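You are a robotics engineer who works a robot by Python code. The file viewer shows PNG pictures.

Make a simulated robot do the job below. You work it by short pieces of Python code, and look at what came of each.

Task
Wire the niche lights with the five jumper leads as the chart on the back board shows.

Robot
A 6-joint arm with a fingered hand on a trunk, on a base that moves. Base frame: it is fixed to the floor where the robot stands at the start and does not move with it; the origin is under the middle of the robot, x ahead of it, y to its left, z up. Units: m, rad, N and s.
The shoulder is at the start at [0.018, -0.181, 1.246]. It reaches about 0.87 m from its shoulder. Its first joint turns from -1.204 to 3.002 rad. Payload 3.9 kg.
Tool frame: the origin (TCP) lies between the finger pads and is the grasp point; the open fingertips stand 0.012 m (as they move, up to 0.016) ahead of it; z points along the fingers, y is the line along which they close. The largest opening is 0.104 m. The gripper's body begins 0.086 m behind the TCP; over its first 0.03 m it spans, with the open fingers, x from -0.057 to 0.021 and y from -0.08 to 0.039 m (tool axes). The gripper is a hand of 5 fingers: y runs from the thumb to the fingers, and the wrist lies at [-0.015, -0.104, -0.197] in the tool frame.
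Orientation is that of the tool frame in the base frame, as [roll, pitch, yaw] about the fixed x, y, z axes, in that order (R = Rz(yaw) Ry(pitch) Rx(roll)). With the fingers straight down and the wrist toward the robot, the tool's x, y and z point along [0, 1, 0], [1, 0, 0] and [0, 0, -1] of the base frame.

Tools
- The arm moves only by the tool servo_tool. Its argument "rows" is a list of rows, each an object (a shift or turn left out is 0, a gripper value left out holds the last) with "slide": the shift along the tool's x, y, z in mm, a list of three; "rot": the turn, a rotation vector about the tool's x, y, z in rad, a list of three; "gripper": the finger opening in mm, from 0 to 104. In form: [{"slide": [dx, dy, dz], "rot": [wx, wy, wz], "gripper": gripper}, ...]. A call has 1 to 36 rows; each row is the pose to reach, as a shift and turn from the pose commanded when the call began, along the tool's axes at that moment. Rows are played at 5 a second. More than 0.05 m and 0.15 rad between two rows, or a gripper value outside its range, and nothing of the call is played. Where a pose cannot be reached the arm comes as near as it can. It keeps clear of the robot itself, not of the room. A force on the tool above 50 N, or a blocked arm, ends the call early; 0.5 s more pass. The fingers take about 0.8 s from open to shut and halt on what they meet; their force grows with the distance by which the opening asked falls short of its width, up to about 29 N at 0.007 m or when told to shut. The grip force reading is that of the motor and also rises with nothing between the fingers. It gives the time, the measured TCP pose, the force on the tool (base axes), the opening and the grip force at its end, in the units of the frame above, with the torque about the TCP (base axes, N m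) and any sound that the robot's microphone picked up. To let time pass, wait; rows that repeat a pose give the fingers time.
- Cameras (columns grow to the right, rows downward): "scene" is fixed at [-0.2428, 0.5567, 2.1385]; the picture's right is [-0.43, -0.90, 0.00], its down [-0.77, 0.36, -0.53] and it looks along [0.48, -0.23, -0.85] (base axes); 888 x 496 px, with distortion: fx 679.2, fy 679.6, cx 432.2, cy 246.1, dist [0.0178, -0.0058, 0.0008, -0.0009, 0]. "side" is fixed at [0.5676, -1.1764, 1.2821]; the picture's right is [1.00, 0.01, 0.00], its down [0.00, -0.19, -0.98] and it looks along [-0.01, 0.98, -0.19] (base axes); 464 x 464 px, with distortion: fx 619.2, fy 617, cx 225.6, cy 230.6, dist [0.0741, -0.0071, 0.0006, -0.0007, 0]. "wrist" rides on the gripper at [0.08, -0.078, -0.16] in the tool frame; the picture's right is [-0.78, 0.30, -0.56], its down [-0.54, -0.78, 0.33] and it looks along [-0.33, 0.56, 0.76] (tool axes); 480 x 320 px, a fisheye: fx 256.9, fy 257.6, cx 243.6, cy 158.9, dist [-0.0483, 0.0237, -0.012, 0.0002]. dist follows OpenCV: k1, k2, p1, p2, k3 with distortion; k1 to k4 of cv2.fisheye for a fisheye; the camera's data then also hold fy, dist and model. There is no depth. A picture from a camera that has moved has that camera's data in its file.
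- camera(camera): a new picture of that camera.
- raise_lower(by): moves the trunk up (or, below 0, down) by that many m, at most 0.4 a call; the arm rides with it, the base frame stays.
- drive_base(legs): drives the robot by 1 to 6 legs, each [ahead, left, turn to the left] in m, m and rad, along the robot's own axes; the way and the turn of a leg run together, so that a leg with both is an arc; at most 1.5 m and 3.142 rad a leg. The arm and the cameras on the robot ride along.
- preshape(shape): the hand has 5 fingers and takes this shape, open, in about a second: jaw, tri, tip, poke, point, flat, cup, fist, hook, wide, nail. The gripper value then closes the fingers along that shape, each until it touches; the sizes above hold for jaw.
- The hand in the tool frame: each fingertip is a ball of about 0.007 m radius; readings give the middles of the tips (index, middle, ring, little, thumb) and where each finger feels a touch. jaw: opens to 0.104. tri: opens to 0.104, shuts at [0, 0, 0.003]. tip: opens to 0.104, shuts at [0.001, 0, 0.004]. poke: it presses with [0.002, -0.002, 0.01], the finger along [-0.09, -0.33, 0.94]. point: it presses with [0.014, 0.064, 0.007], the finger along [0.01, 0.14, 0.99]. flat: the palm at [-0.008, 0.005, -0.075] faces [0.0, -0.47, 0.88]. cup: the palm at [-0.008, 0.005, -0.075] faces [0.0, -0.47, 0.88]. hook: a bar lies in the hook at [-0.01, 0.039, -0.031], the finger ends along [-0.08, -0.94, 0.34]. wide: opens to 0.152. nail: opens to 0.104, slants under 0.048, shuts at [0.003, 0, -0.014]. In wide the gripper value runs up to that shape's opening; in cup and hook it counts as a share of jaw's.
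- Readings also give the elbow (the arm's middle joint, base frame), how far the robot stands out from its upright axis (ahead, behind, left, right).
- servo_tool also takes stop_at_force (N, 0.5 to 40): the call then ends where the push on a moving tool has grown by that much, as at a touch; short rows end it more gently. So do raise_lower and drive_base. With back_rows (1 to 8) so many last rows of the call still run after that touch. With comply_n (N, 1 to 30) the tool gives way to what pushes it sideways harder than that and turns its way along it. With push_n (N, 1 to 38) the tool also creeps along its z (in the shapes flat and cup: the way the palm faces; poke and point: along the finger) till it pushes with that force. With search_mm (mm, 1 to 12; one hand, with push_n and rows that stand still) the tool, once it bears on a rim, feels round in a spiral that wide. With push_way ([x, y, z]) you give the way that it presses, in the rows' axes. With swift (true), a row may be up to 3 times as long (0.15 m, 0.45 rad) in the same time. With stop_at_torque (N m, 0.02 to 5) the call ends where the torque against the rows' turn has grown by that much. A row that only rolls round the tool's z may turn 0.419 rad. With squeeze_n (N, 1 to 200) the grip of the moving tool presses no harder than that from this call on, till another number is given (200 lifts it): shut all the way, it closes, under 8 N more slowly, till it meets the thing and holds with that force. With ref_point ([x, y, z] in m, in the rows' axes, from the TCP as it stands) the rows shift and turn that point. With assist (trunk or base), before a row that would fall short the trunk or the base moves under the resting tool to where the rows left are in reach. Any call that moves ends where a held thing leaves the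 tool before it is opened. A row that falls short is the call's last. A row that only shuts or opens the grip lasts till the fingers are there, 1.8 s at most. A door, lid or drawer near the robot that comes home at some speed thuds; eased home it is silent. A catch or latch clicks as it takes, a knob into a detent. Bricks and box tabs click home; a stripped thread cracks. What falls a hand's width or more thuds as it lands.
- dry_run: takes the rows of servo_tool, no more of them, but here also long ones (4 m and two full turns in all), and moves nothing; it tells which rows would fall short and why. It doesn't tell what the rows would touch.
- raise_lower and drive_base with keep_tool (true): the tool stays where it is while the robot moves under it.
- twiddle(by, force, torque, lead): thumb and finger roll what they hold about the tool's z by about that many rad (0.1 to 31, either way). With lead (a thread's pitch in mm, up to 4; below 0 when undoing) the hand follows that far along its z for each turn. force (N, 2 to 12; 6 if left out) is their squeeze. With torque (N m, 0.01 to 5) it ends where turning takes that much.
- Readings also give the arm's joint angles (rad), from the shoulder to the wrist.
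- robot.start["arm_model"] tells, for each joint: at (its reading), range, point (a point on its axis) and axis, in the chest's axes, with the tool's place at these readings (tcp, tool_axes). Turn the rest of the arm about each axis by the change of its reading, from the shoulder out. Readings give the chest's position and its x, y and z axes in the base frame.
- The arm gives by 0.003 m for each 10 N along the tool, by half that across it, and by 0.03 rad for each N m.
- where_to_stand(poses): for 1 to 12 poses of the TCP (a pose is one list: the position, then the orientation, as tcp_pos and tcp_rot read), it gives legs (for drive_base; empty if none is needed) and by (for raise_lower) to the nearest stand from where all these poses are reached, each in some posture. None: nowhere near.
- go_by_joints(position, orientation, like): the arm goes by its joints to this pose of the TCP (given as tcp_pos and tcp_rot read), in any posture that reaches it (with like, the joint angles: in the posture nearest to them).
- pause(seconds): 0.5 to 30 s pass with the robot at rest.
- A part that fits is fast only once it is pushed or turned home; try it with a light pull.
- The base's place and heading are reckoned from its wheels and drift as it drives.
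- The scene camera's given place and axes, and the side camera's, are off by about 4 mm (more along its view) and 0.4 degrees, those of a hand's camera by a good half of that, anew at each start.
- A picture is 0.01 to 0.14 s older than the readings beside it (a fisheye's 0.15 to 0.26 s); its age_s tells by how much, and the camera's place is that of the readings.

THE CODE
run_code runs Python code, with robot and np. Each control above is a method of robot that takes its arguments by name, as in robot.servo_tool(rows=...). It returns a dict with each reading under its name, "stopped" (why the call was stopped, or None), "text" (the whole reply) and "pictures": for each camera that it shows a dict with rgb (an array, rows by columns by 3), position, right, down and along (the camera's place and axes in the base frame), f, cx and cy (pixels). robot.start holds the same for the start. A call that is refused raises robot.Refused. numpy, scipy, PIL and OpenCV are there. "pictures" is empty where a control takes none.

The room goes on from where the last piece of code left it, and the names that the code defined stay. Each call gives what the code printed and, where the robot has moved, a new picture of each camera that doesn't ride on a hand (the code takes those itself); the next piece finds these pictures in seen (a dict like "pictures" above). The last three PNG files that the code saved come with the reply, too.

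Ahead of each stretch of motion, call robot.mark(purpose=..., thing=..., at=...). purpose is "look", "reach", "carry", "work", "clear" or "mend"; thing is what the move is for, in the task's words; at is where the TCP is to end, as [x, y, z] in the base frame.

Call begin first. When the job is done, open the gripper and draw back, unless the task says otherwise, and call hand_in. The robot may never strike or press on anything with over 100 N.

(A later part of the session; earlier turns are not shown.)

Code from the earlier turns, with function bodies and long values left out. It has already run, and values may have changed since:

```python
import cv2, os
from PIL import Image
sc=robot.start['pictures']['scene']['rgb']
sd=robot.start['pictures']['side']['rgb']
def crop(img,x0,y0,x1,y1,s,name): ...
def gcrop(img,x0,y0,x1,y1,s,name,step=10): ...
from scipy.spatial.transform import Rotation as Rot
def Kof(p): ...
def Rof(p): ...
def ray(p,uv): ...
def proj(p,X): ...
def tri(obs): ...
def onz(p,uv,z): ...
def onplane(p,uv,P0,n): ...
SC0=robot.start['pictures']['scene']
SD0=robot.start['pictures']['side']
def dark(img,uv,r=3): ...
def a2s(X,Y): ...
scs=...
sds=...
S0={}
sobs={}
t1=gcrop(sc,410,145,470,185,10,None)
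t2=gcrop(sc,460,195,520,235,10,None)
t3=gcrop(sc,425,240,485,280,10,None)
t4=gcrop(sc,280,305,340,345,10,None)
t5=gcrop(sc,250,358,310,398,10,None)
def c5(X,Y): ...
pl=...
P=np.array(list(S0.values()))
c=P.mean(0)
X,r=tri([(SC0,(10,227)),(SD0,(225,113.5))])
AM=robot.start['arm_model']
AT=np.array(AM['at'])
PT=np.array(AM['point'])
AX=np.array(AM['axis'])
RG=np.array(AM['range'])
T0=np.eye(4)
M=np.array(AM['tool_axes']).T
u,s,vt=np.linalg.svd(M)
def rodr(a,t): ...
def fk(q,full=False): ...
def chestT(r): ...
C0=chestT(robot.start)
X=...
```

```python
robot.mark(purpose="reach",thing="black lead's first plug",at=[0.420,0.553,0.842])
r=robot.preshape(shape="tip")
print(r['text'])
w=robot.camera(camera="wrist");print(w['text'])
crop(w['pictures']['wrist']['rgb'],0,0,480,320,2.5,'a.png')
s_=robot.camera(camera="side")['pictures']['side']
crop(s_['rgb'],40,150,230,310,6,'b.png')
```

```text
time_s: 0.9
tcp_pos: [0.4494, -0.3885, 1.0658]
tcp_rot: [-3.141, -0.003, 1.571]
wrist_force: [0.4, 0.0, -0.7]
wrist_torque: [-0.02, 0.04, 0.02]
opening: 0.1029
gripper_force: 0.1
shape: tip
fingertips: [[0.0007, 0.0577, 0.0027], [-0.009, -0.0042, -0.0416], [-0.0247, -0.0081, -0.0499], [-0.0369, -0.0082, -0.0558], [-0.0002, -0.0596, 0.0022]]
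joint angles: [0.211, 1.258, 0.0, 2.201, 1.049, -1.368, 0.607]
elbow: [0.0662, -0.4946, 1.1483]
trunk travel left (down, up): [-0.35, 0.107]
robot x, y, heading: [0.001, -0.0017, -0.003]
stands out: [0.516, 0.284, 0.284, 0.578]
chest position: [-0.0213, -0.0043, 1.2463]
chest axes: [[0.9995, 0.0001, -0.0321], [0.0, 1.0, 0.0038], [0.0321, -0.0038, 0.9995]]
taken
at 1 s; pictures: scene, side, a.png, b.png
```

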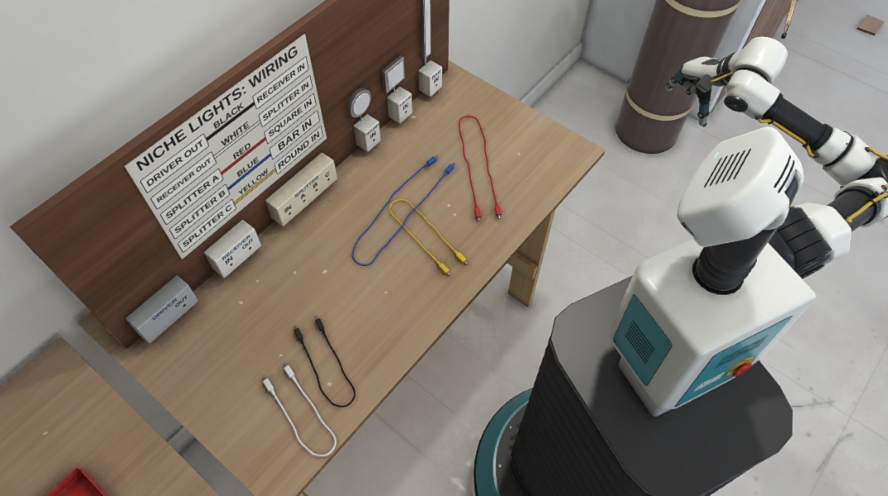

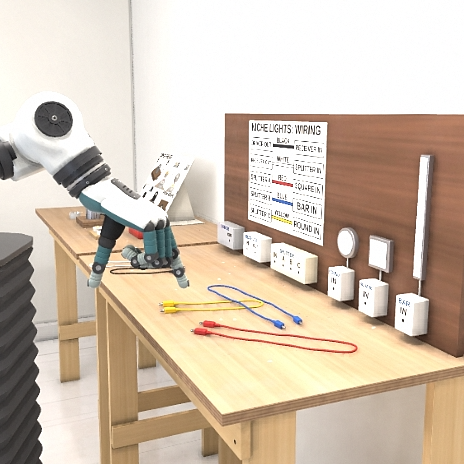

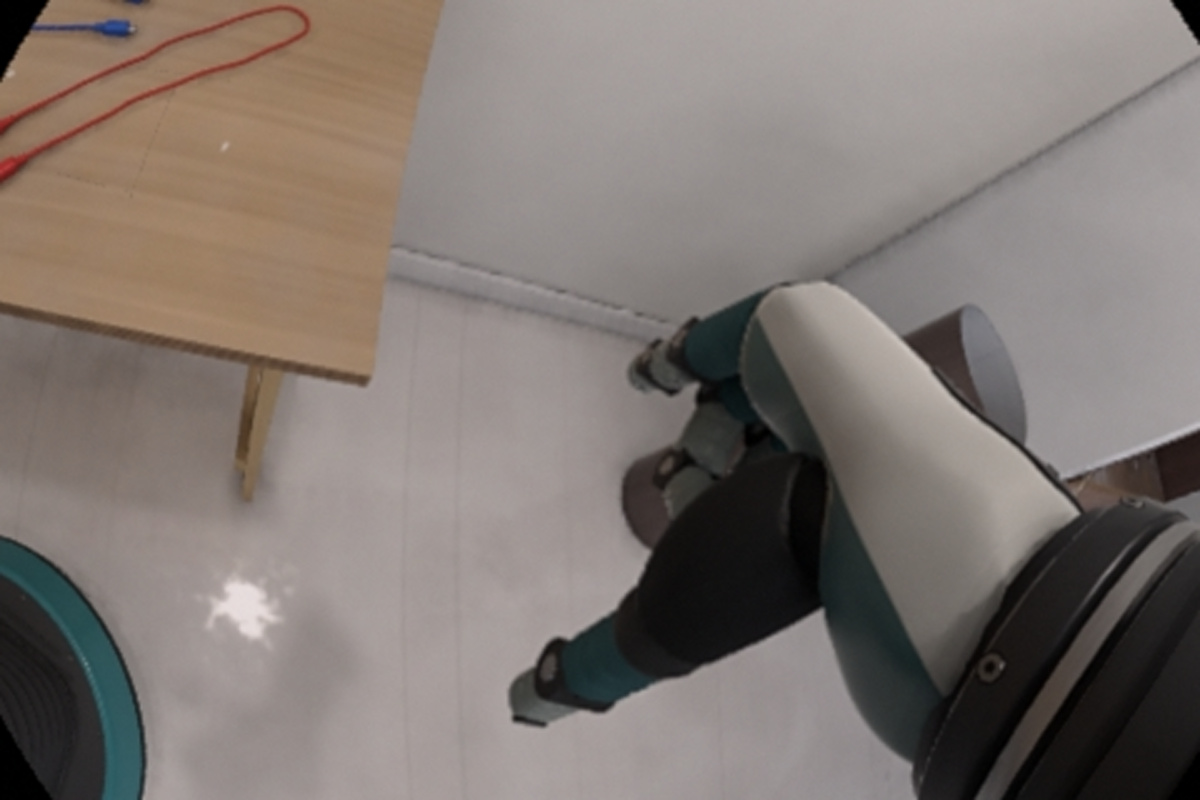

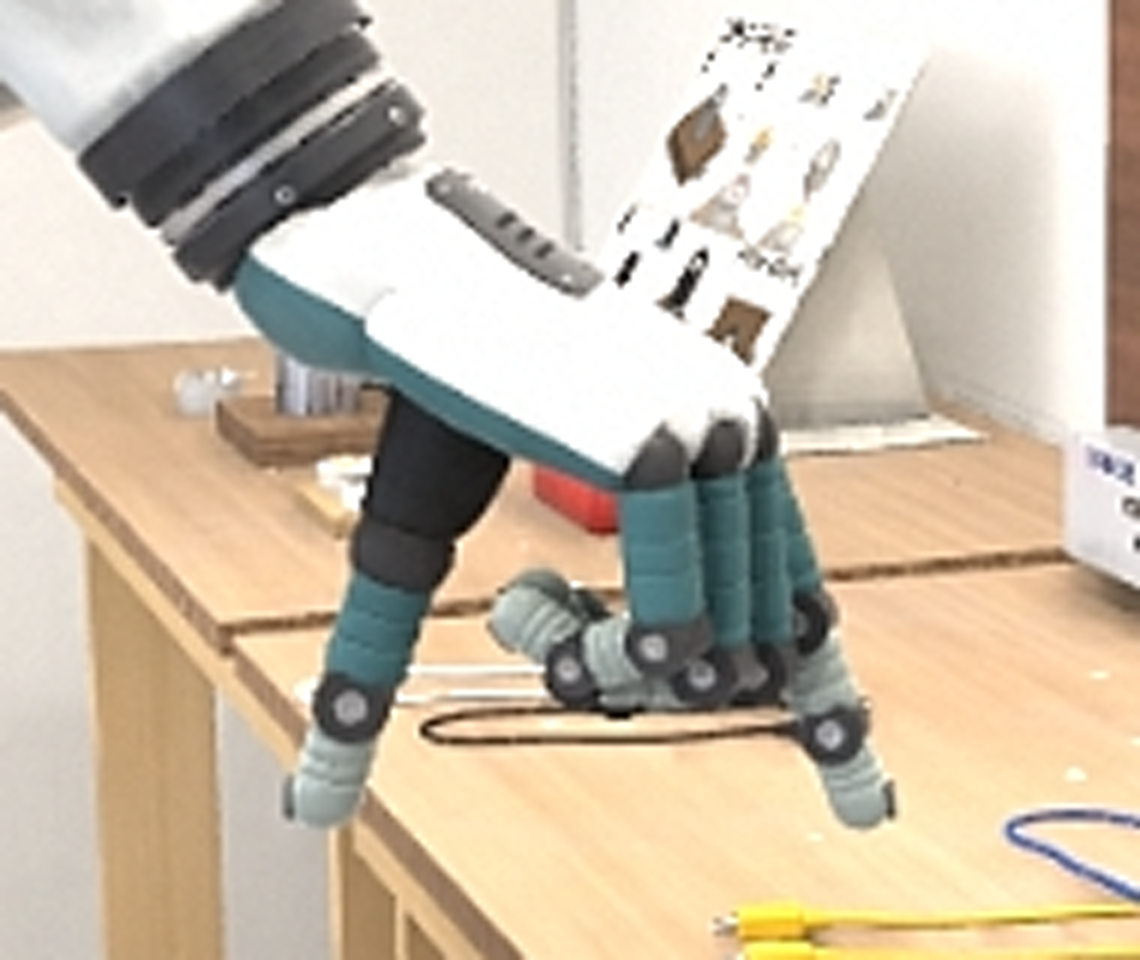

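```python
for uv in [(556,317),(550,345),(632,277),(790,402),(792,432),(745,480),(640,478),(612,455)]:
    print(uv,onz(SC0,uv,1.05))
for uv in [(38,243),(33,234),(0,232),(0,262),(40,440)]: print(uv,onplane(SD0,uv,[0,-0.1,0],np.array([0,1,0])))
TH=np.radians(25.0)
N_=np.array([np.cos(TH),np.sin(TH),0]);L_=np.array([-np.sin(TH),np.cos(TH),0]);Z_=np.array([0,0,1.])
def ab(p): p=np.array(p);return np.array([p@N_,p@L_,p[2]]) if p.ndim==1 else np.c_[p@N_,p@L_,p[:,2]]
def xy(a,b,z=0): return a*N_+b*L_+z*Z_
def Rgrip(psi,t=25,roll=0,pitch=0):
    psi=np.radians(psi);t=np.radians(t)
    d=np.array([np.cos(psi),np.sin(psi),0]);y=np.array([np.sin(psi),-np.cos(psi),0])
    z=np.sin(t)*d-np.cos(t)*Z_;x=np.cross(y,z)
    R=np.array([x,y,z]).T
    return rodr(d,np.radians(roll))@rodr(y,np.radians(pitch))@R
def mkT(p,R): T=np.eye(4);T[:3,:3]=R;T[:3,3]=p;return T
IDX=[0,1,3,4,5,6]
def ik(Tc,q0,it=60):
    q=np.array(q0,float).copy()
    for _ in range(it):
        T,pts,axs=fk(q,True)
        e=np.r_[Tc[:3,3]-T[:3,3],0.25*Rot.from_matrix(Tc[:3,:3]@T[:3,:3].T).as_rotvec()]
        if np.linalg.norm(e)<1e-5: break
        J=np.array([np.r_[np.cross(axs[i],T[:3,3]-pts[i]),0.25*axs[i]] for i in IDX]).T
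        dq=J.T@np.linalg.solve(J@J.T+1e-5*np.eye(6),e)
        m=np.abs(dq).max()
        if m>0.4:dq*=0.4/m
        q[IDX]+=dq;q=np.clip(q,RG[:,0],RG[:,1])
    return q,np.linalg.norm(e)
def margin(q): return np.min(np.minimum(q-RG[:,0],RG[:,1]-q)[IDX])
def baseT(x,y,h): return mkT([x,y,0],rodr(Z_,h))
CB=np.linalg.inv(baseT(*robot.start['robot x, y, heading']))@C0
def chestAt(a,b,hd,dz=0):
    p=xy(a,b);T=baseT(p[0],p[1],TH+np.radians(hd))@CB;T[2,3]+=dz;return T
rng=np.random.default_rng(0)
def allik(Tw,C,n=25):
    Tc=np.linalg.inv(C)@Tw;out=[]
    for i in range(n):
        q0=rng.uniform(RG[:,0],RG[:,1]);q,e=ik(Tc,q0)
        if e<1e-3 and not any(np.abs(q-o).max()<0.05 for o in out): out.append(q)
    return out
for k in S0: print(k,ab(S0[k]))
PL0={'k1':([0.4201,0.553],2),'k2':([0.4221,0.5059],1),'w1':([0.3407,0.6443],11.7),'w2':([0.3499,0.5973],10.4),'r1':([0.5279,0.0734],162),'r2':([0.5131,0.027],162),'b1':([0.7163,0.1043],-69),'b2':([0.6752,0.0749],-59),'y1':([0.428,0.2093],194),'y2':([0.4362,0.1626],192)}
for k,v in PL0.items(): print(k,ab(v[0]+[0.84]),v[1]-25)
for hd in (0,30,60):
  C=chestAt(0.09,0.5,hd)
  print('hd',hd,ab((C@np.r_[PT[1],1])[:3]))
  for nm,Tw in [('DO',mkT(S0['DO']-0.013*N_,Rgrip(25))),('SI',mkT(S0['SI']-0.013*N_,Rgrip(25))),('k1',mkT(PL0['k1'][0]+[0.84],Rgrip(2)))]:
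    for q in allik(Tw,C): print(nm,q,round(margin(q),2),ab((C@np.r_[fk(q,True)[1][3],1])[:3]))
```

```text
(556, 317) [0.1487 0.1288 1.05  ]
(550, 345) [0.1067 0.1659 1.05  ]
(632, 277) [ 0.1595 -0.0396  1.05  ]
(790, 402) [-0.1491 -0.1401  1.05  ]
(792, 432) [-0.1894 -0.109   1.05  ]
(745, 480) [-0.2172  0.008   1.05  ]
(640, 478) [-0.1458  0.1535  1.05  ]
(612, 455) [-0.0977  0.1733  1.05  ]
(38, 243) [ 0.2279 -0.1     1.0493]
(33, 234) [ 0.2202 -0.1     1.0656]
(0, 232) [ 0.1631 -0.1     1.0692]
(0, 262) [ 0.1594 -0.1     1.0147]
(40, 440) [ 0.2128 -0.1     0.6714]
DO [0.8266 0.4364 0.8766]
RI [0.8256 0.3095 0.8772]
RO [0.8258 0.2554 0.8768]
SI [0.8252 0.1363 0.8772]
A [0.8258 0.0903 0.8767]
B [0.8254 0.0504 0.8767]
C [0.8254 0.0106 0.8768]
ROUND [ 0.8254 -0.146   0.8762]
SQUARE [ 0.8257 -0.2655  0.876 ]
BAR [ 0.8264 -0.385   0.876 ]
k1 [0.6144 0.3236 0.84  ] -23
k2 [0.5964 0.2801 0.84  ] -24
w1 [0.5811 0.4399 0.84  ] -13.3
w2 [0.5695 0.3935 0.84  ] -14.6
r1 [ 0.5095 -0.1566  0.84  ] 137
r2 [ 0.4764 -0.1924  0.84  ] 137
b1 [ 0.6933 -0.2082  0.84  ] -94
b2 [ 0.6436 -0.2175  0.84  ] -84
y1 [0.4764 0.0088 0.84  ] 169
y2 [ 0.464 -0.037  0.84 ] 167
hd 0 [0.1078 0.3209 1.2461]
SI [ 1.2452  0.207   0.      0.2061  2.539   0.9878 -1.3701] 0.17 [0.4219 0.2538 1.1608]
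SI [ 1.166   0.2107  0.      0.3625  2.5818  1.0544 -1.4198] 0.28 [0.4139 0.2526 1.1364]
k1 [ 0.4628 -0.3877  0.      1.1719 -1.1142 -1.6412  2.2194] 0.01 [0.2626 0.4464 0.9802]
k1 [ 0.4284 -0.2559  0.      1.5698  2.1078  1.7836 -1.2633] 0.15 [0.2588 0.4051 0.9623]
hd 30 [0.195  0.3537 1.2461]
DO [ 0.7563  0.2979  0.      1.1286  2.6098  1.7063 -1.2004] 0.25 [0.4444 0.3864 1.029 ]
DO [ 0.7822  0.1013  0.      0.853  -0.6862 -1.561   2.1687] 0.45 [0.4248 0.4486 1.0257]
SI [ 0.4058  0.706   0.      1.1327 -0.0916 -1.4125  2.0163] 0.59 [0.4065 0.2284 1.0226]
hd 60 [0.254  0.4258 1.2461]
DO [ 0.0519  1.1756  0.      1.3624 -2.6843  1.7625 -0.6151] 0.18 [0.5351 0.3021 1.1193]
DO [-1.0602  2.104   0.      1.24   -1.5883  1.0334 -0.1872] 0.09 [0.5823 0.4255 1.2971]
DO [ 0.0321  0.8978  0.      1.5096  0.2077 -1.8733  2.6249] 0.13 [0.4934 0.3231 1.0398]
DO [-0.9884  1.9953  0.      1.6752  1.2339 -1.1571 -2.8943] 0.11 [0.5811 0.3901 1.292 ]
at 1 s; pictures: none, as the robot has not moved
```

```python
import time
def solve_branch(Tw,C,seeds):
    Tc=np.linalg.inv(C)@Tw;best=None
    for q0 in seeds:
        q,e=ik(Tc,q0,30)
        if e<1e-3 and q[5]<0:
            if best is None or margin(q)>margin(best):best=q
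            if margin(q)>0.3: break
    return best
seeds=[np.array([0.4,0.7,0,1.3,-0.1,-1.4,2.0]),np.array([0.2,1.2,0,1.8,1.5,-1.4,0.]),np.array([0.2,1.0,0,1.0,-1.0,-1.4,2.7])]
poses={k:mkT(S0[k]-0.013*N_,Rgrip(25)) for k in S0}
poses.update({k:mkT(v[0]+[0.84],Rgrip(v[1])) for k,v in PL0.items()})
t0=time.time()
res=[]
for b in (0.35,0.45,0.55,0.65,0.75):
  for hd in (0,15,30,45):
    for dz in (0,-0.1):
      C=chestAt(0.11,b,hd,dz)
      ms=[]
      for k in ['k1','k2','w1','w2','DO','RI','RO','SI']:
        q=solve_branch(poses[k],C,seeds[:1]);ms.append(-1 if q is None else round(margin(q),2))
      if min(ms)>0: print(b,hd,dz,ms)
print(time.time()-t0)
```

```text
0.55 15 0 [np.float64(0.17), np.float64(0.14), np.float64(0.02), np.float64(0.12), np.float64(0.3), np.float64(0.52), np.float64(0.62), np.float64(0.76)]
0.65 15 0 [np.float64(0.16), np.float64(0.15), np.float64(0.27), np.float64(0.23), np.float64(0.47), np.float64(0.67), np.float64(0.74), np.float64(0.52)]
7.615514755249023
at 1 s; pictures: none, as the robot has not moved
```

```python
ks=['r1','r2','y1','y2','b1','b2','A','B','C','ROUND','SQUARE','BAR'];print(ks)
for b in (-0.15,0,0.1,0.2,0.3,0.4):
  for hd in (-15,0,15,30,45,60):
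    for dz in (0,):
      C=chestAt(0.11,b,hd,dz)
      ms=[]
      for k in ks:
        q=solve_branch(poses[k],C,seeds);ms.append(-1 if q is None else round(float(margin(q)),2))
      print(b,hd,dz,ms)
```

```text
['r1', 'r2', 'y1', 'y2', 'b1', 'b2', 'A', 'B', 'C', 'ROUND', 'SQUARE', 'BAR']
-0.15 -15 0 [-1, -1, -1, -1, -1, -1, -1, -1, -1, -1, -1, -1]
-0.15 0 0 [0.12, 0.16, -1, -1, -1, -1, -1, -1, -1, -1, -1, 0.25]
-0.15 15 0 [0.39, 0.29, -1, 0.03, -1, -1, -1, -1, -1, -1, 0.31, 0.51]
-0.15 30 0 [0.26, 0.17, 0.17, 0.2, -1, -1, -1, -1, -1, 0.38, 0.38, 0.41]
-0.15 45 0 [-1, -1, 0.4, 0.28, -1, -1, -1, -1, 0.27, 0.22, 0.2, 0.32]
-0.15 60 0 [-1, -1, -1, -1, -1, -1, -1, 0.26, 0.18, 0.04, -1, -1]
0 -15 0 [0.09, 0.08, -1, -1, -1, -1, -1, -1, -1, -1, -1, -1]
0 0 0 [0.32, 0.44, -1, -1, -1, -1, -1, -1, -1, 0.12, 0.3, 0.34]
0 15 0 [0.44, 0.38, 0.03, 0.13, -1, -1, -1, -1, -1, 0.36, 0.57, 0.73]
0 30 0 [-1, -1, 0.37, 0.31, -1, -1, 0.02, 0.31, 0.37, 0.38, 0.43, 0.58]
0 45 0 [-1, -1, 0.3, -1, -1, -1, 0.29, 0.25, 0.23, 0.2, 0.41, -1]
0 60 0 [-1, -1, -1, -1, 0.16, -1, 0.1, 0.06, 0.04, -1, -1, -1]
0.1 -15 0 [0.13, 0.15, -1, -1, -1, -1, -1, -1, -1, -1, -1, -1]
0.1 0 0 [0.46, 0.59, -1, -1, -1, -1, -1, -1, -1, 0.27, 0.41, -1]
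0.1 15 0 [0.63, -1, 0.23, 0.42, -1, -1, 0.16, 0.21, 0.27, 0.53, 0.7, 0.64]
0.1 30 0 [-1, -1, 0.38, -1, 0.0, -1, 0.4, 0.39, 0.38, 0.41, 0.55, 0.8]
0.1 45 0 [-1, -1, -1, -1, -1, -1, 0.22, 0.2, 0.19, 0.35, -1, -1]
0.1 60 0 [-1, -1, -1, -1, 0.08, -1, 0.04, 0.07, 0.15, -1, -1, -1]
0.2 -15 0 [0.15, 0.15, -1, -1, -1, -1, -1, -1, -1, -1, -1, -1]
0.2 0 0 [0.46, 0.53, -1, 0.03, -1, -1, -1, 0.13, 0.18, 0.43, -1, -1]
0.2 15 0 [0.25, -1, 0.48, 0.62, -1, -1, 0.3, 0.36, 0.43, 0.68, 0.71, -1]
0.2 30 0 [-1, -1, -1, -1, -1, -1, 0.38, 0.38, 0.39, 0.52, 0.75, 0.48]
0.2 45 0 [-1, -1, -1, -1, -1, 0.34, 0.19, 0.2, 0.24, -1, -1, -1]
0.2 60 0 [-1, -1, -1, -1, 0.25, -1, -1, -1, -1, -1, -1, -1]
0.3 -15 0 [0.21, -1, -1, -1, -1, -1, -1, -1, -1, -1, -1, -1]
0.3 0 0 [0.3, 0.29, 0.0, 0.05, -1, -1, 0.21, 0.28, 0.34, -1, -1, -1]
0.3 15 0 [0.54, 0.38, 0.6, 0.72, -1, -1, 0.47, 0.54, 0.61, 0.77, -1, -1]
0.3 30 0 [-1, -1, -1, -1, -1, 0.01, 0.4, 0.41, 0.45, 0.71, 0.67, -1]
0.3 45 0 [-1, -1, -1, -1, -1, -1, 0.27, 0.36, 0.27, -1, -1, -1]
0.3 60 0 [-1, -1, -1, -1, -1, -1, -1, -1, -1, -1, -1, -1]
0.4 -15 0 [-1, -1, -1, -1, -1, -1, -1, -1, -1, -1, -1, -1]
0.4 0 0 [-1, -1, -1, -1, -1, -1, 0.37, 0.44, 0.36, -1, -1, -1]
0.4 15 0 [-1, -1, 0.47, 0.45, -1, -1, 0.64, 0.68, 0.73, 0.09, -1, -1]
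0.4 30 0 [-1, -1, -1, -1, -1, -1, 0.47, 0.52, 0.59, 0.79, -1, -1]
0.4 45 0 [-1, -1, -1, -1, -1, -1, -1, -1, -1, -1, -1, -1]
0.4 60 0 [-1, -1, -1, -1, -1, -1, -1, -1, -1, -1, -1, -1]
at 1 s; pictures: none, as the robot has not moved
```

```python
AXN=np.array([a/np.linalg.norm(a) if np.linalg.norm(a)>0 else a for a in AX])
KS=[np.array([[0,-a[2],a[1]],[a[2],0,-a[0]],[-a[1],a[0],0]]) for a in AXN]
def fkb(Q):
    n=len(Q);R=np.tile(np.eye(3),(n,1,1));t=np.zeros((n,3));pts=np.zeros((n,7,3));axs=np.zeros((n,7,3))
    for i in range(7):
        pts[:,i]=R@PT[i]+t
        if i==2: continue
        axs[:,i]=R@AXN[i];d=Q[:,i]-AT[i]
        Ri=np.eye(3)+np.sin(d)[:,None,None]*KS[i]+(1-np.cos(d))[:,None,None]*(KS[i]@KS[i])
        ti=PT[i]-Ri@PT[i]
        t=t+np.einsum('nij,nj->ni',R,ti);R=R@Ri
    return R@T0[:3,:3],R@T0[:3,3]+t,pts,axs
def ikb(Ts,Q,it=35):
    Q=Q.copy()
    for k in range(it):
        R,p,pts,axs=fkb(Q)
        e=np.c_[Ts[:,:3,3]-p,0.25*Rot.from_matrix(Ts[:,:3,:3]@R.transpose(0,2,1)).as_rotvec()]
        J=np.concatenate([np.cross(axs[:,IDX],p[:,None]-pts[:,IDX]),0.25*axs[:,IDX]],2).transpose(0,2,1)
        lam=1e-3 if k<10 else 2e-5
        dq=np.einsum('nji,nj->ni',J,np.linalg.solve(J@J.transpose(0,2,1)+lam*np.eye(6),e[...,None])[...,0])
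        m=np.abs(dq).max(1);dq*=np.minimum(1,0.5/np.maximum(m,1e-9))[:,None]
        Q[:,IDX]+=dq
        for j in (4,6): Q[:,j]=(Q[:,j]+np.pi)%(2*np.pi)-np.pi
        Q[:,[0,1,3]]=np.clip(Q[:,[0,1,3]],RG[[0,1,3],0],RG[[0,1,3],1])
    return Q,np.linalg.norm(e,axis=1)
def armpts(Q):
    R,p,pts,axs=fkb(Q)
    el=pts[:,3];sh=pts[:,1]
    # point where joint 5 meets joint 6
    s=np.einsum('ni,ni->n',pts[:,5]-pts[:,4],axs[:,4]);w5=pts[:,4]+s[:,None]*axs[:,4]
    w6=pts[:,5]
    P=[sh+(el-sh)*f for f in (0.55,0.8,1)]+[pts[:,4]+(w5-pts[:,4])*f for f in (0,0.35,0.7,1)]+[w6,w6+0.07*axs[:,6]]
    return np.stack(P,1)
RAD=np.array([.055,.055,.06,.05,.045,.045,.06,.062,.04])
def clear(Q,Cs):
    P=armpts(Q)
    Pw=np.einsum('nij,nkj->nki',Cs[:,:3,:3],P)+Cs[:,None,:3,3]
    Pb=P@CB[:3,:3].T+CB[:3,3]
    rr=np.hypot(Pb[...,0],Pb[...,1])-0.215;hh=Pb[...,2]-1.055
    col=np.where((rr>0)&(hh>0),np.hypot(rr,hh),np.maximum(rr,hh))-RAD
    d=np.abs(P[...,:2]-[0,0])-[0.12,0.11];tor=np.linalg.norm(np.maximum(d,0),axis=-1)-RAD
    brd=0.865-Pw@N_-RAD
    tab=Pw[...,2]-0.835-RAD
    return np.minimum(col,tor).min(1),np.minimum(brd,tab).min(1)
SEED=np.array([[0.4,0.7,0,1.3,-0.1,-1.4,2.0],[0.2,1.2,0,1.8,1.5,-1.4,0.],[0.0,1.0,0,2.0,-0.8,-1.4,2.7],[-0.6,1.8,0,1.6,1.3,-1.4,-1.5],[-0.6,1.8,0,1.8,0.8,-1.4,2.]])
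def scan(Tws,Cs,seeds=SEED,br=-1):
    n,m,s=len(Cs),len(Tws),len(seeds)
    Tc=np.einsum('nij,mjk->nmik',np.linalg.inv(Cs),Tws)
    Tc=np.repeat(Tc.reshape(-1,4,4),s,0);Q=np.tile(seeds,(n*m,1))
    Q,e=ikb(Tc,Q)
    mg=np.minimum(Q-RG[:,0],RG[:,1]-Q)[:,IDX].min(1)
    c1,c2=clear(Q,np.repeat(Cs,m*s,0))
    sc_=np.minimum(np.minimum(mg,np.abs(Q[:,5])-0.2),np.minimum(c1*8,c2*10+0.05));sc_=np.minimum(sc_,Q[:,3]-0.45)
    sc_[(e>1e-3)|(Q[:,5]*br<0)]=-9
    sc_=sc_.reshape(n,m,s);i=sc_.argmax(2)
    Q=np.take_along_axis(Q.reshape(n,m,s,7),i[:,:,None,None],2)[:,:,0]
    return sc_.max(2),Q
grid=[(a,b,hd,dz) for a in (0.05,0.11) for b in np.arange(0.4,0.91,0.1) for hd in (-15,0,10,20,30,45) for dz in (0.1,0,-0.1)]
Cs=np.array([chestAt(*g) for g in grid])
ks=['k1','k2','w1','w2','DO','RI','RO','SI']
t0=time.time();S,Q=scan(np.array([poses[k] for k in ks]),Cs);print(time.time()-t0)
for i in np.argsort(-S.min(1))[:12]: print(np.round(grid[i],2),S[i].round(2))
i=np.argmax(S.min(1));print(Q[i].round(2))
```

```text
4.203286409378052
[ 0.11  0.7  20.   -0.1 ] [0.17 0.04 0.09 0.13 0.28 0.44 0.52 0.32]
[ 0.11  0.6  45.    0.1 ] [-0.06 -0.06 -0.25 -0.04  0.19  0.51  0.5   0.51]
[ 0.05  0.5  45.    0.  ] [ 0.04  0.12 -0.32 -0.23  0.34  0.4   0.46  0.66]
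[ 0.05  0.6  30.    0.  ] [ 0.04  0.04 -0.36 -0.28  0.31  0.41  0.38  0.03]
[ 0.11  0.7  20.    0.  ] [ 0.11  0.17 -0.37 -0.2   0.15  0.37  0.48 -0.12]
[ 0.05  0.5  45.    0.1 ] [-0.04  0.09 -0.37 -0.33  0.04  0.35  0.37  0.24]
[ 0.05  0.4  45.   -0.1 ] [-0.4   0.19 -0.33 -0.47  0.24  0.16  0.16  0.29]
[ 0.05  0.4  45.    0.  ] [-0.17 -0.21 -0.49 -0.48  0.12  0.35  0.38  0.48]
[ 0.05  0.6  20.   -0.1 ] [-0.26  0.1  -0.51 -0.5   0.25  0.37  0.34  0.05]
[ 0.05  0.6  30.   -0.1 ] [ 0.31  0.19 -0.52  0.13  0.36  0.42  0.48  0.38]
[ 0.05  0.5  30.   -0.1 ] [-0.33  0.05 -0.54 -0.49  0.3   0.36  0.38  0.5 ]
[ 0.11  0.7  10.   -0.1 ] [ 0.04  0.2  -0.61 -0.61  0.29  0.45  0.46 -0.07]
[[-0.72  1.99  0.    2.14  1.05 -1.44 -2.83]
 [-0.27  1.19  0.    2.07  0.5  -1.97  2.86]
 [-0.84  2.48  0.    2.37  1.14 -1.22 -2.47]
 [-0.77  2.1   0.    2.38  0.97 -1.48 -2.64]
 [ 0.74  0.3   0.    1.24 -0.49 -1.67  1.78]
 [ 0.66  0.58  0.    1.21 -0.22 -1.57  1.75]
 [ 0.66  0.68  0.    1.14 -0.12 -1.48  1.73]
 [ 0.79  0.83  0.    0.77 -0.02 -1.2   1.59]]
at 1 s; pictures: none, as the robot has not moved
```

```python
def Rrev(psi,t=50,roll=0):
    psi=np.radians(psi);t=np.radians(t)
    d=np.array([np.cos(psi),np.sin(psi),0]);y=-np.array([np.sin(psi),-np.cos(psi),0])
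    z=np.sin(t)*d-np.cos(t)*Z_;x=np.cross(y,z)
    return rodr(d,np.radians(roll))@np.array([x,y,z]).T
grid=[(a,b,hd,dz) for a in (-0.02,0.05,0.11) for b in np.arange(0.4,0.96,0.075) for hd in (0,15,30,45,60) for dz in (0.1,0,-0.1,-0.2)]
Cs=np.array([chestAt(*g) for g in grid])
ks=['k1','k2','w1','w2','DO','RI','RO','SI']
for br,sd_ in ((-1,SEED),(1,SEED*[1,1,1,1,1,-1,1]+[0,0,0,0,np.pi,0,-np.pi])):
    S,Q=scan(np.array([poses[k] for k in ks]),Cs,sd_,br)
    for nm,ix in (('all',range(8)),('black',[0,1,4,5]),('white',[2,3,6,7])):
        print(br,nm)
        for i in np.argsort(-S[:,ix].min(1))[:4]: print('  ',np.round(grid[i],2),S[i].round(2))
        i=np.argmax(S[:,ix].min(1));print(Q[i][ix].round(2))
```

```text
-1 all
   [ 0.05  0.55 60.    0.1 ] [ 0.15  0.2  -0.07 -0.06  0.47  0.34  0.31  0.32]
   [ 0.11  0.62 45.    0.1 ] [-0.12  0.01 -0.13  0.1   0.24  0.51  0.49  0.42]
   [ 0.05  0.48 60.    0.1 ] [-0.04  0.12 -0.15 -0.02  0.36  0.41  0.36  0.31]
   [ 0.05  0.55 45.    0.  ] [ 0.13  0.23 -0.19  0.03  0.37  0.45  0.54  0.63]
[[-0.68  0.98  0.    1.74  0.56 -1.66 -2.86]
 [-0.95  1.15  0.    1.8   0.7  -1.45 -2.67]
 [-0.36  0.56  0.    1.77  0.04 -1.94  3.07]
 [-0.54  0.69  0.    1.85  0.19 -1.87 -3.06]
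 [ 0.14  0.77  0.    1.02  0.05 -1.47  2.53]
 [-0.29  1.02  0.    1.12  0.4  -1.26  2.67]
 [-0.44  1.09  0.    1.08  0.51 -1.12  2.7 ]
 [-0.51  1.09  0.    0.77  0.66 -0.81  2.51]]
-1 black
   [ 0.11  0.78 15.    0.  ] [ 0.23  0.32 -0.22  0.03  0.25  0.3   0.06 -9.  ]
   [ 0.11  0.55 30.   -0.1 ] [ 0.17  0.18 -0.74 -0.69  0.19  0.19  0.23  0.42]
   [ 0.05  0.7  30.    0.  ] [ 0.17  0.16  0.01  0.09  0.4   0.3   0.13 -9.  ]
   [ 0.11  0.7  30.    0.1 ] [ 0.22  0.19 -0.24 -0.03  0.15  0.38  0.29 -9.  ]
[[ 0.06  0.62  0.    1.61 -0.14 -1.74  2.32]
 [-0.06  0.77  0.    1.63  0.02 -1.68  2.42]
 [ 0.7   0.3   0.    0.95 -0.47 -1.34  1.87]
 [ 0.75  0.52  0.    0.75 -0.29 -1.14  1.78]]
-1 white
   [ 0.05  0.62 45.    0.  ] [-9.   -9.    0.08  0.22  0.4   0.58  0.66  0.36]
   [-0.02  0.55 45.   -0.2 ] [-9.   -9.    0.24  0.05  0.27  0.38  0.45  0.45]
   [-0.02  0.48 60.    0.  ] [ 0.3  -9.    0.03  0.13  0.16  0.46  0.49  0.38]
   [ 0.11  0.62 30.   -0.1 ] [ 0.24 -9.    0.02  0.04  0.18  0.25  0.33  0.63]
[[-1.07  2.04  0.    2.17  1.04 -1.3  -2.36]
 [-0.93  1.62  0.    2.18  0.81 -1.57 -2.58]
 [-0.08  1.12  0.    1.15  0.41 -1.29  2.34]
 [-0.11  1.19  0.    0.81  0.56 -0.98  2.15]]
1 all
   [ 0.11  0.55 60.    0.1 ] [0.37 0.15 0.09 0.22 0.13 0.48 0.23 0.05]
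   [ 0.05  0.55 60.    0.1 ] [ 0.51  0.28  0.14  0.28 -0.03  0.34  0.34 -0.1 ]
   [ 0.11  0.48 60.    0.1 ] [ 0.21  0.36 -0.16 -0.02 -0.12  0.3   0.47  0.04]
   [ 0.11  0.62 45.    0.1 ] [ 0.27  0.39 -0.13  0.03 -0.18  0.13  0.25  0.13]
[[-0.78  1.24  0.    1.65 -2.34  1.48  0.29]
 [-1.    1.36  0.    1.66 -2.24  1.29  0.42]
 [-0.44  0.88  0.    1.84 -2.76  1.92  0.06]
 [-0.61  1.    0.    1.86 -2.63  1.79  0.2 ]
 [-0.11  1.08  0.    1.25 -2.74  1.53 -0.54]
 [-0.66  1.38  0.    1.19 -2.32  1.11 -0.36]
 [-0.92  1.48  0.    1.11 -2.14  0.88 -0.33]
 [-1.1   1.39  0.    0.84 -1.91  0.58 -0.59]]
1 black
   [-0.02  0.48 45.   -0.2 ] [ 0.35  0.28 -0.62  0.14  0.23  0.19  0.26  0.14]
   [ 0.11  0.55 60.    0.1 ] [0.37 0.15 0.09 0.22 0.13 0.48 0.23 0.05]
   [-0.02  0.62 30.   -0.2 ] [ 0.28  0.46 -0.43  0.16  0.17  0.1  -0.09 -9.  ]
   [ 0.05  0.55 30.   -0.2 ] [ 0.12  0.34 -1.02 -0.68  0.07  0.08  0.19  0.36]
[[-0.58  2.21  0.    1.52 -1.49  1.52 -0.08]
 [-0.34  1.95  0.    1.63 -1.75  1.73 -0.09]
 [ 1.23  0.62  0.    0.79  2.62  1.78 -1.38]
 [-0.97  2.32  0.    0.69 -1.22  1.15 -0.98]]
1 white
   [ 0.11  0.55 60.    0.1 ] [0.37 0.15 0.09 0.22 0.13 0.48 0.23 0.05]
   [ 0.11  0.62 60.    0.1 ] [ 0.01 -9.    0.3   0.24  0.37  0.12  0.03  0.06]
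   [ 0.05  0.62 45.    0.  ] [-9.   -9.    0.04  0.29 -0.16  0.2   0.33  0.02]
   [ 0.05  0.62 30.   -0.2 ] [ 0.46 -9.    0.    0.25  0.07  0.23  0.33  0.14]
[[-0.44  0.88  0.    1.84 -2.76  1.92  0.06]
 [-0.61  1.    0.    1.86 -2.63  1.79  0.2 ]
 [-0.92  1.48  0.    1.11 -2.14  0.88 -0.33]
 [-1.1   1.39  0.    0.84 -1.91  0.58 -0.59]]
at 1 s; pictures: none, as the robot has not moved
```

```python
rposes={k:mkT(S0[k]-0.013*N_,Rrev(25)) for k in S0}
rposes.update({k:mkT(v[0]+[0.84],Rrev(v[1])) for k,v in PL0.items()})
SEEDR=np.array([[0.4,0.7,0,1.5,0.5,-0.8,-0.5],[0.2,1.2,0,1.8,1.5,-1.0,-1.],[0.0,1.0,0,2.0,1.,-1.0,0.5],[0.3,0.8,0,1.6,2.3,-1.,-1.5]])
grid=[(a,b,hd,dz) for a in (-0.02,0.05,0.11) for b in np.arange(0.2,0.7,0.1) for hd in (0,15,30,45) for dz in (0.1,0,-0.1,-0.2)]
Cs=np.array([chestAt(*g) for g in grid])
S,Q=scan(np.array([rposes[k] for k in ks]),Cs,SEEDR,-1)
for i in np.argsort(-S.min(1))[:8]: print('  ',np.round(grid[i],2),S[i].round(2))
i=np.argmax(S.min(1));print(Q[i].round(2))
def p6(T): return [float(x) for x in np.r_[T[:3,3],Rot.from_matrix(T[:3,:3]).as_euler('xyz')]]
try:
    r=robot.where_to_stand(poses=[p6(poses[k]) for k in ks]);print(r['text'])
    r=robot.where_to_stand(poses=[p6(poses[k]) for k in ['k1','k2','DO','RI']]);print(r['text'])
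    r=robot.where_to_stand(poses=[p6(rposes[k]) for k in ks]);print(r['text'])
except Exception as e: print(e)
```

```text
[ 0.11  0.5  45.    0.1 ] [ 0.28  0.13  0.1   0.16  0.07 -0.07 -0.21 -0.08]
   [ 0.05  0.4  45.    0.  ] [ 0.36  0.11 -0.28  0.    0.4   0.08 -0.02 -0.15]
   [ 0.05  0.4  45.    0.1 ] [ 0.12  0.21 -0.34 -0.19  0.24  0.19  0.2   0.19]
   [ 0.11  0.5  30.    0.1 ] [ 0.04  0.01 -0.42 -0.16  0.1   0.39  0.43 -0.09]
   [-0.02  0.3  45.    0.  ] [-0.11  0.1  -0.51 -0.36  0.42  0.48  0.45  0.44]
   [ 0.11  0.4  45.    0.1 ] [ 0.09  0.26 -0.6  -0.28  0.14  0.   -0.07 -0.23]
   [-0.02  0.3  45.   -0.1 ] [-0.28  0.33 -0.65 -0.66  0.5   0.64  0.54  0.31]
   [-0.02  0.4  30.   -0.1 ] [-0.4   0.   -0.65 -0.67  0.51  0.64  0.61  0.26]
[[-0.88  0.81  0.    1.66 -1.31 -0.49  1.28]
 [-1.02  0.91  0.    1.64 -1.42 -0.59  1.53]
 [-0.67  0.43  0.    1.78 -1.01 -0.3   0.45]
 [-0.82  0.62  0.    1.76 -1.35 -0.36  1.  ]
 [-0.2   0.82  0.    1.51  0.93 -0.27 -1.21]
 [-0.43  1.22  0.    1.22  2.93 -0.33 -2.82]
 [-0.47  1.24  0.    1.04  3.07 -0.51 -2.95]
 [-0.1   1.13  0.    0.37  2.72 -1.05 -2.93]]
legs: [[-0.15, 0.525, 0.0], [0.0, 0.0, 1.571]]
by: 0.1
legs: [[0.0, 0.3, 0.0], [0.0, 0.0, 1.571]]
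by: -0.1
legs: [[-0.15, 0.225, 0.0], [0.0, 0.0, 1.047]]
by: -0.3
at 1 s; pictures: scene, side
```

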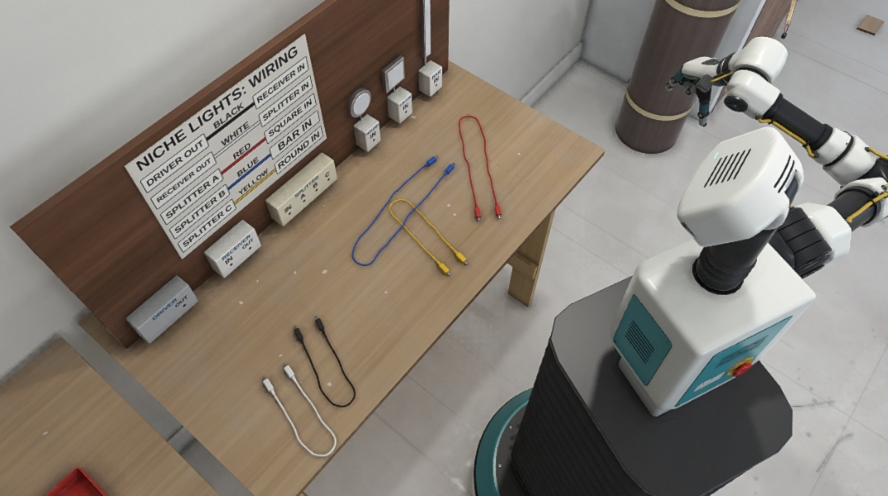

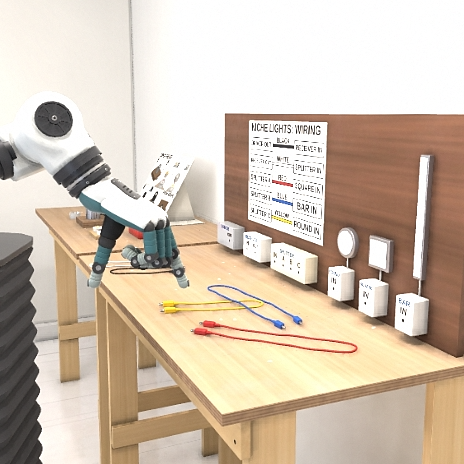

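```python
def clear(Q,Cs):
    P=armpts(Q)
    Pw=np.einsum('nij,nkj->nki',Cs[:,:3,:3],P)+Cs[:,None,:3,3]
    Pb=P@CB[:3,:3].T+CB[:3,3]
    d=np.concatenate([np.abs(Pb[...,:2]-[-0.02,0])-[0.15,0.12],],-1)
    rr=np.linalg.norm(np.maximum(d,0),axis=-1)-0.04;hh=Pb[...,2]-1.025
    col=np.where((rr>0)&(hh>0),np.hypot(rr,hh),np.maximum(rr,hh))-RAD
    d=np.abs(P[...,:2]-[0,0])-[0.11,0.10];tor=np.linalg.norm(np.maximum(d,0),axis=-1)-RAD
    brd=0.865-Pw@N_-RAD
    tab=Pw[...,2]-0.835-RAD
    return np.minimum(col,tor).min(1),np.minimum(brd,tab).min(1)
def cond(Q):
    R,p,pts,axs=fkb(Q)
    J=np.concatenate([np.cross(axs[:,IDX],p[:,None]-pts[:,IDX]),0.25*axs[:,IDX]],2)
    return np.linalg.svd(J,compute_uv=False)[:,-1]
def scan(Tws,Cs,seeds=SEED,br=-1,elbow_low=False):
    n,m,s=len(Cs),len(Tws),len(seeds)
    Tc=np.einsum('nij,mjk->nmik',np.linalg.inv(Cs),Tws)
    Tc=np.repeat(Tc.reshape(-1,4,4),s,0);Q=np.tile(seeds,(n*m,1))
    Q,e=ikb(Tc,Q,28)
    mg=np.minimum(Q-RG[:,0],RG[:,1]-Q)[:,IDX].min(1)
    c1,c2=clear(Q,np.repeat(Cs,m*s,0))
    sc_=np.minimum(np.minimum(mg,cond(Q)*10),np.minimum(c1*8,c2*10+0.05))
    if elbow_low: sc_[Q[:,6]<0]=-5
    sc_[(e>1e-3)|(Q[:,5]*br<0)]=-9
    sc_=sc_.reshape(n,m,s);i=sc_.argmax(2)
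    Q=np.take_along_axis(Q.reshape(n,m,s,7),i[:,:,None,None],2)[:,:,0]
    return sc_.max(2),Q
grid=[(a,b,hd,dz) for a in (0.0,0.04,0.08,0.12) for b in np.arange(0.5,0.91,0.05) for hd in (0,10,20,30,40,50) for dz in (0.1,0.05,0,-0.06,-0.12)]
Cs=np.array([chestAt(*g) for g in grid])
S,Q=scan(np.array([poses[k] for k in ks]),Cs,SEED[[0,2]],-1,True)
for nm,ix in (('all',range(8)),('black',[0,1,4,5]),('white',[2,3,6,7])):
    print(nm)
    for i in np.argsort(-S[:,ix].min(1))[:6]: print('  ',np.round(grid[i],2),S[i].round(2))
    i=np.argmax(S[:,ix].min(1));print(Q[i][ix].round(2),cond(Q[i][ix]))
print(cond(AT[None]))
```

```text
all
   [ 0.12  0.65 30.    0.05] [0.13 0.16 0.07 0.15 0.45 0.61 0.7  0.53]
   [ 0.04  0.55 40.    0.05] [0.07 0.08 0.08 0.06 0.56 0.65 0.6  0.34]
   [ 0.08  0.6  40.    0.1 ] [0.17 0.05 0.16 0.19 0.56 0.72 0.64 0.29]
   [ 0.12  0.7  20.    0.  ] [0.12 0.16 0.03 0.13 0.36 0.64 0.73 0.35]
   [ 0.08  0.65 30.    0.  ] [0.04 0.11 0.04 0.02 0.49 0.59 0.68 0.37]
   [ 0.12  0.65 30.    0.1 ] [0.28 0.23 0.01 0.22 0.41 0.69 0.74 0.32]
[[-0.21  0.58  0.    1.77 -0.11 -1.87  2.68]
 [-0.39  0.76  0.    1.84  0.09 -1.81  2.85]
 [-0.14  0.17  0.    1.84 -0.59 -1.84  2.37]
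 [-0.25  0.32  0.    1.92 -0.43 -1.86  2.48]
 [ 0.45  0.37  0.    1.16 -0.42 -1.51  2.12]
 [ 0.29  0.64  0.    1.19 -0.14 -1.39  2.11]
 [ 0.24  0.74  0.    1.14 -0.03 -1.3   2.11]
 [ 0.24  0.89  0.    0.86  0.14 -1.02  2.  ]] [0.0797 0.0603 0.1117 0.0946 0.1004 0.0883 0.0793 0.0528]
black
   [ 0.12  0.75 20.    0.1 ] [ 0.47  0.45  0.19  0.38  0.43  0.47 -9.   -9.  ]
   [ 0.12  0.8  20.    0.05] [ 0.43  0.36  0.33  0.37  0.59  0.54  0.09 -9.  ]
   [ 0.12  0.8  10.    0.  ] [ 0.34  0.38  0.22  0.29  0.47  0.5  -9.   -9.  ]
   [ 0.12  0.75 20.    0.05] [ 0.33  0.39  0.25  0.3   0.47  0.7   0.52 -9.  ]
   [ 0.12  0.75 10.    0.05] [ 0.36  0.43 -0.11  0.15  0.31  0.47  0.02 -9.  ]
   [ 0.08  0.65 30.    0.1 ] [ 0.32  0.31  0.1   0.25  0.5   0.55  0.4  -9.  ]
[[-0.05  0.53  0.    1.43 -0.21 -1.54  2.49]
 [-0.15  0.64  0.    1.45 -0.09 -1.49  2.56]
 [ 0.58  0.32  0.    0.79 -0.49 -1.16  2.08]
 [ 0.62  0.52  0.    0.58 -0.33 -0.94  1.99]] [0.1021 0.0938 0.072  0.0472]
white
   [ 0.12  0.65 40.    0.1 ] [-0.   -5.    0.2   0.19  0.54  0.62  0.62  0.42]
   [ 0.12  0.7  30.    0.05] [ 0.2  -0.02  0.17  0.18  0.53  0.7   0.7   0.28]
   [ 0.08  0.6  40.    0.1 ] [0.17 0.05 0.16 0.19 0.56 0.72 0.64 0.29]
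   [ 0.04  0.55 50.    0.1 ] [ 0.   -0.14  0.12  0.12  0.54  0.57  0.5   0.12]
   [ 0.04  0.5  50.    0.1 ] [ 0.08 -0.04  0.11  0.09  0.43  0.59  0.56  0.37]
   [ 0.08  0.55 50.    0.1 ] [-0.08 -5.    0.08  0.09  0.51  0.52  0.49  0.46]
[[-0.32  0.32  0.    1.81 -0.37 -1.81  2.69]
 [-0.46  0.45  0.    1.87 -0.22 -1.78  2.81]
 [-0.09  0.9   0.    1.12  0.16 -1.17  2.38]
 [-0.07  0.98  0.    0.76  0.32 -0.84  2.21]] [0.1024 0.0877 0.0673 0.0415]
[0.0142]
at 1 s; pictures: none, as the robot has not moved
```

```python
LOG=[];PICS=[]
def Tof(r): return mkT(r['tcp_pos'],Rot.from_euler('xyz',r['tcp_rot']).as_matrix())
def show(r):
    global CUR
    CUR=r;LOG.append(r)
    print('t',r['time_s'],'stop',r['stopped'],'| abz',ab(r['tcp_pos']),'F abz',ab(r['wrist_force']).round(1),'open',r['opening'],'gf',r['gripper_force'],'\n   q',r['joint angles'],'base',r['robot x, y, heading'])
    extra=[l for l in r['text'].split('\n') if not any(l.startswith(k) for k in ['time_s','tcp_','wrist_','opening','gripper_force','shape','fingertips','joint angles','elbow','trunk travel','robot x','stands out','chest '])]
    if extra: print('   ',extra)
    return r
def wpic(name='a.png',s=2.5):
    p=robot.camera(camera='wrist')['pictures']['wrist'];p=dict(p);p['T']=Tof(CUR);p['r']=CUR;PICS.append(p)
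    if name: crop(p['rgb'],0,0,480,320,s,name)
    print('pic',len(PICS)-1)
    return p
robot.mark(purpose="reach",thing="black lead's first plug",at=[0.420,0.553,0.842])
r=show(robot.raise_lower(by=0.07));print(r['chest position'],r['chest axes'],r['trunk travel left (down, up)'])
r=show(robot.drive_base(legs=[[0.0,0.30,np.radians(50)]]))
print(ab(r['robot x, y, heading'][:2]+[0]))
p=wpic();print({k:v for k,v in p.items() if k not in('rgb','r')})
```

```text
t 2.4 stop None | abz [ 0.2423 -0.544   1.1352] F abz [-0.4 -0.  -0.8] open 0.1038 gf 0.0 
   q [0.265, 1.112, 0.0, 2.169, 0.986, -1.492, 0.531] base [0.001, -0.0017, -0.003]
[-0.0291, -0.0052, 1.318] [[1.0, 0.0, -0.0047], [0.0, 1.0, 0.0037], [0.0047, -0.0037, 1.0]] [-0.42, 0.037]
t 5.5 stop None | abz [0.5707 0.1345 1.1361] F abz [-0.3  0.6 -0.9] open 0.1038 gf 0.1 
   q [0.269, 1.112, 0.0, 2.171, 0.986, -1.494, 0.532] base [-0.1245, 0.2697, 0.866]
[0.0011 0.297  0.    ]
pic 0
{'position': array([0.3489, 0.357 , 1.2952]), 'right': array([ 0.7856, -0.2757,  0.5539]), 'down': array([-0.0932, -0.9378, -0.3345]), 'along': array([ 0.6117,  0.2111, -0.7624]), 'f': 256.9, 'cx': 243.6, 'cy': 158.9, 'fy': 257.6, 'dist': array([-0.0483,  0.0237, -0.012 ,  0.0002]), 'model': 'fisheye', 'age_s': 0.165, 'T': array([[-0.7645,  0.6447, -0.0013,  0.4604],
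       [ 0.6447,  0.7645,  0.0032,  0.3631],
       [ 0.003 ,  0.0016, -1.    ,  1.1361],
       [ 0.    ,  0.    ,  0.    ,  1.    ]])}
at 6 s; pictures: scene, side, a.png
```

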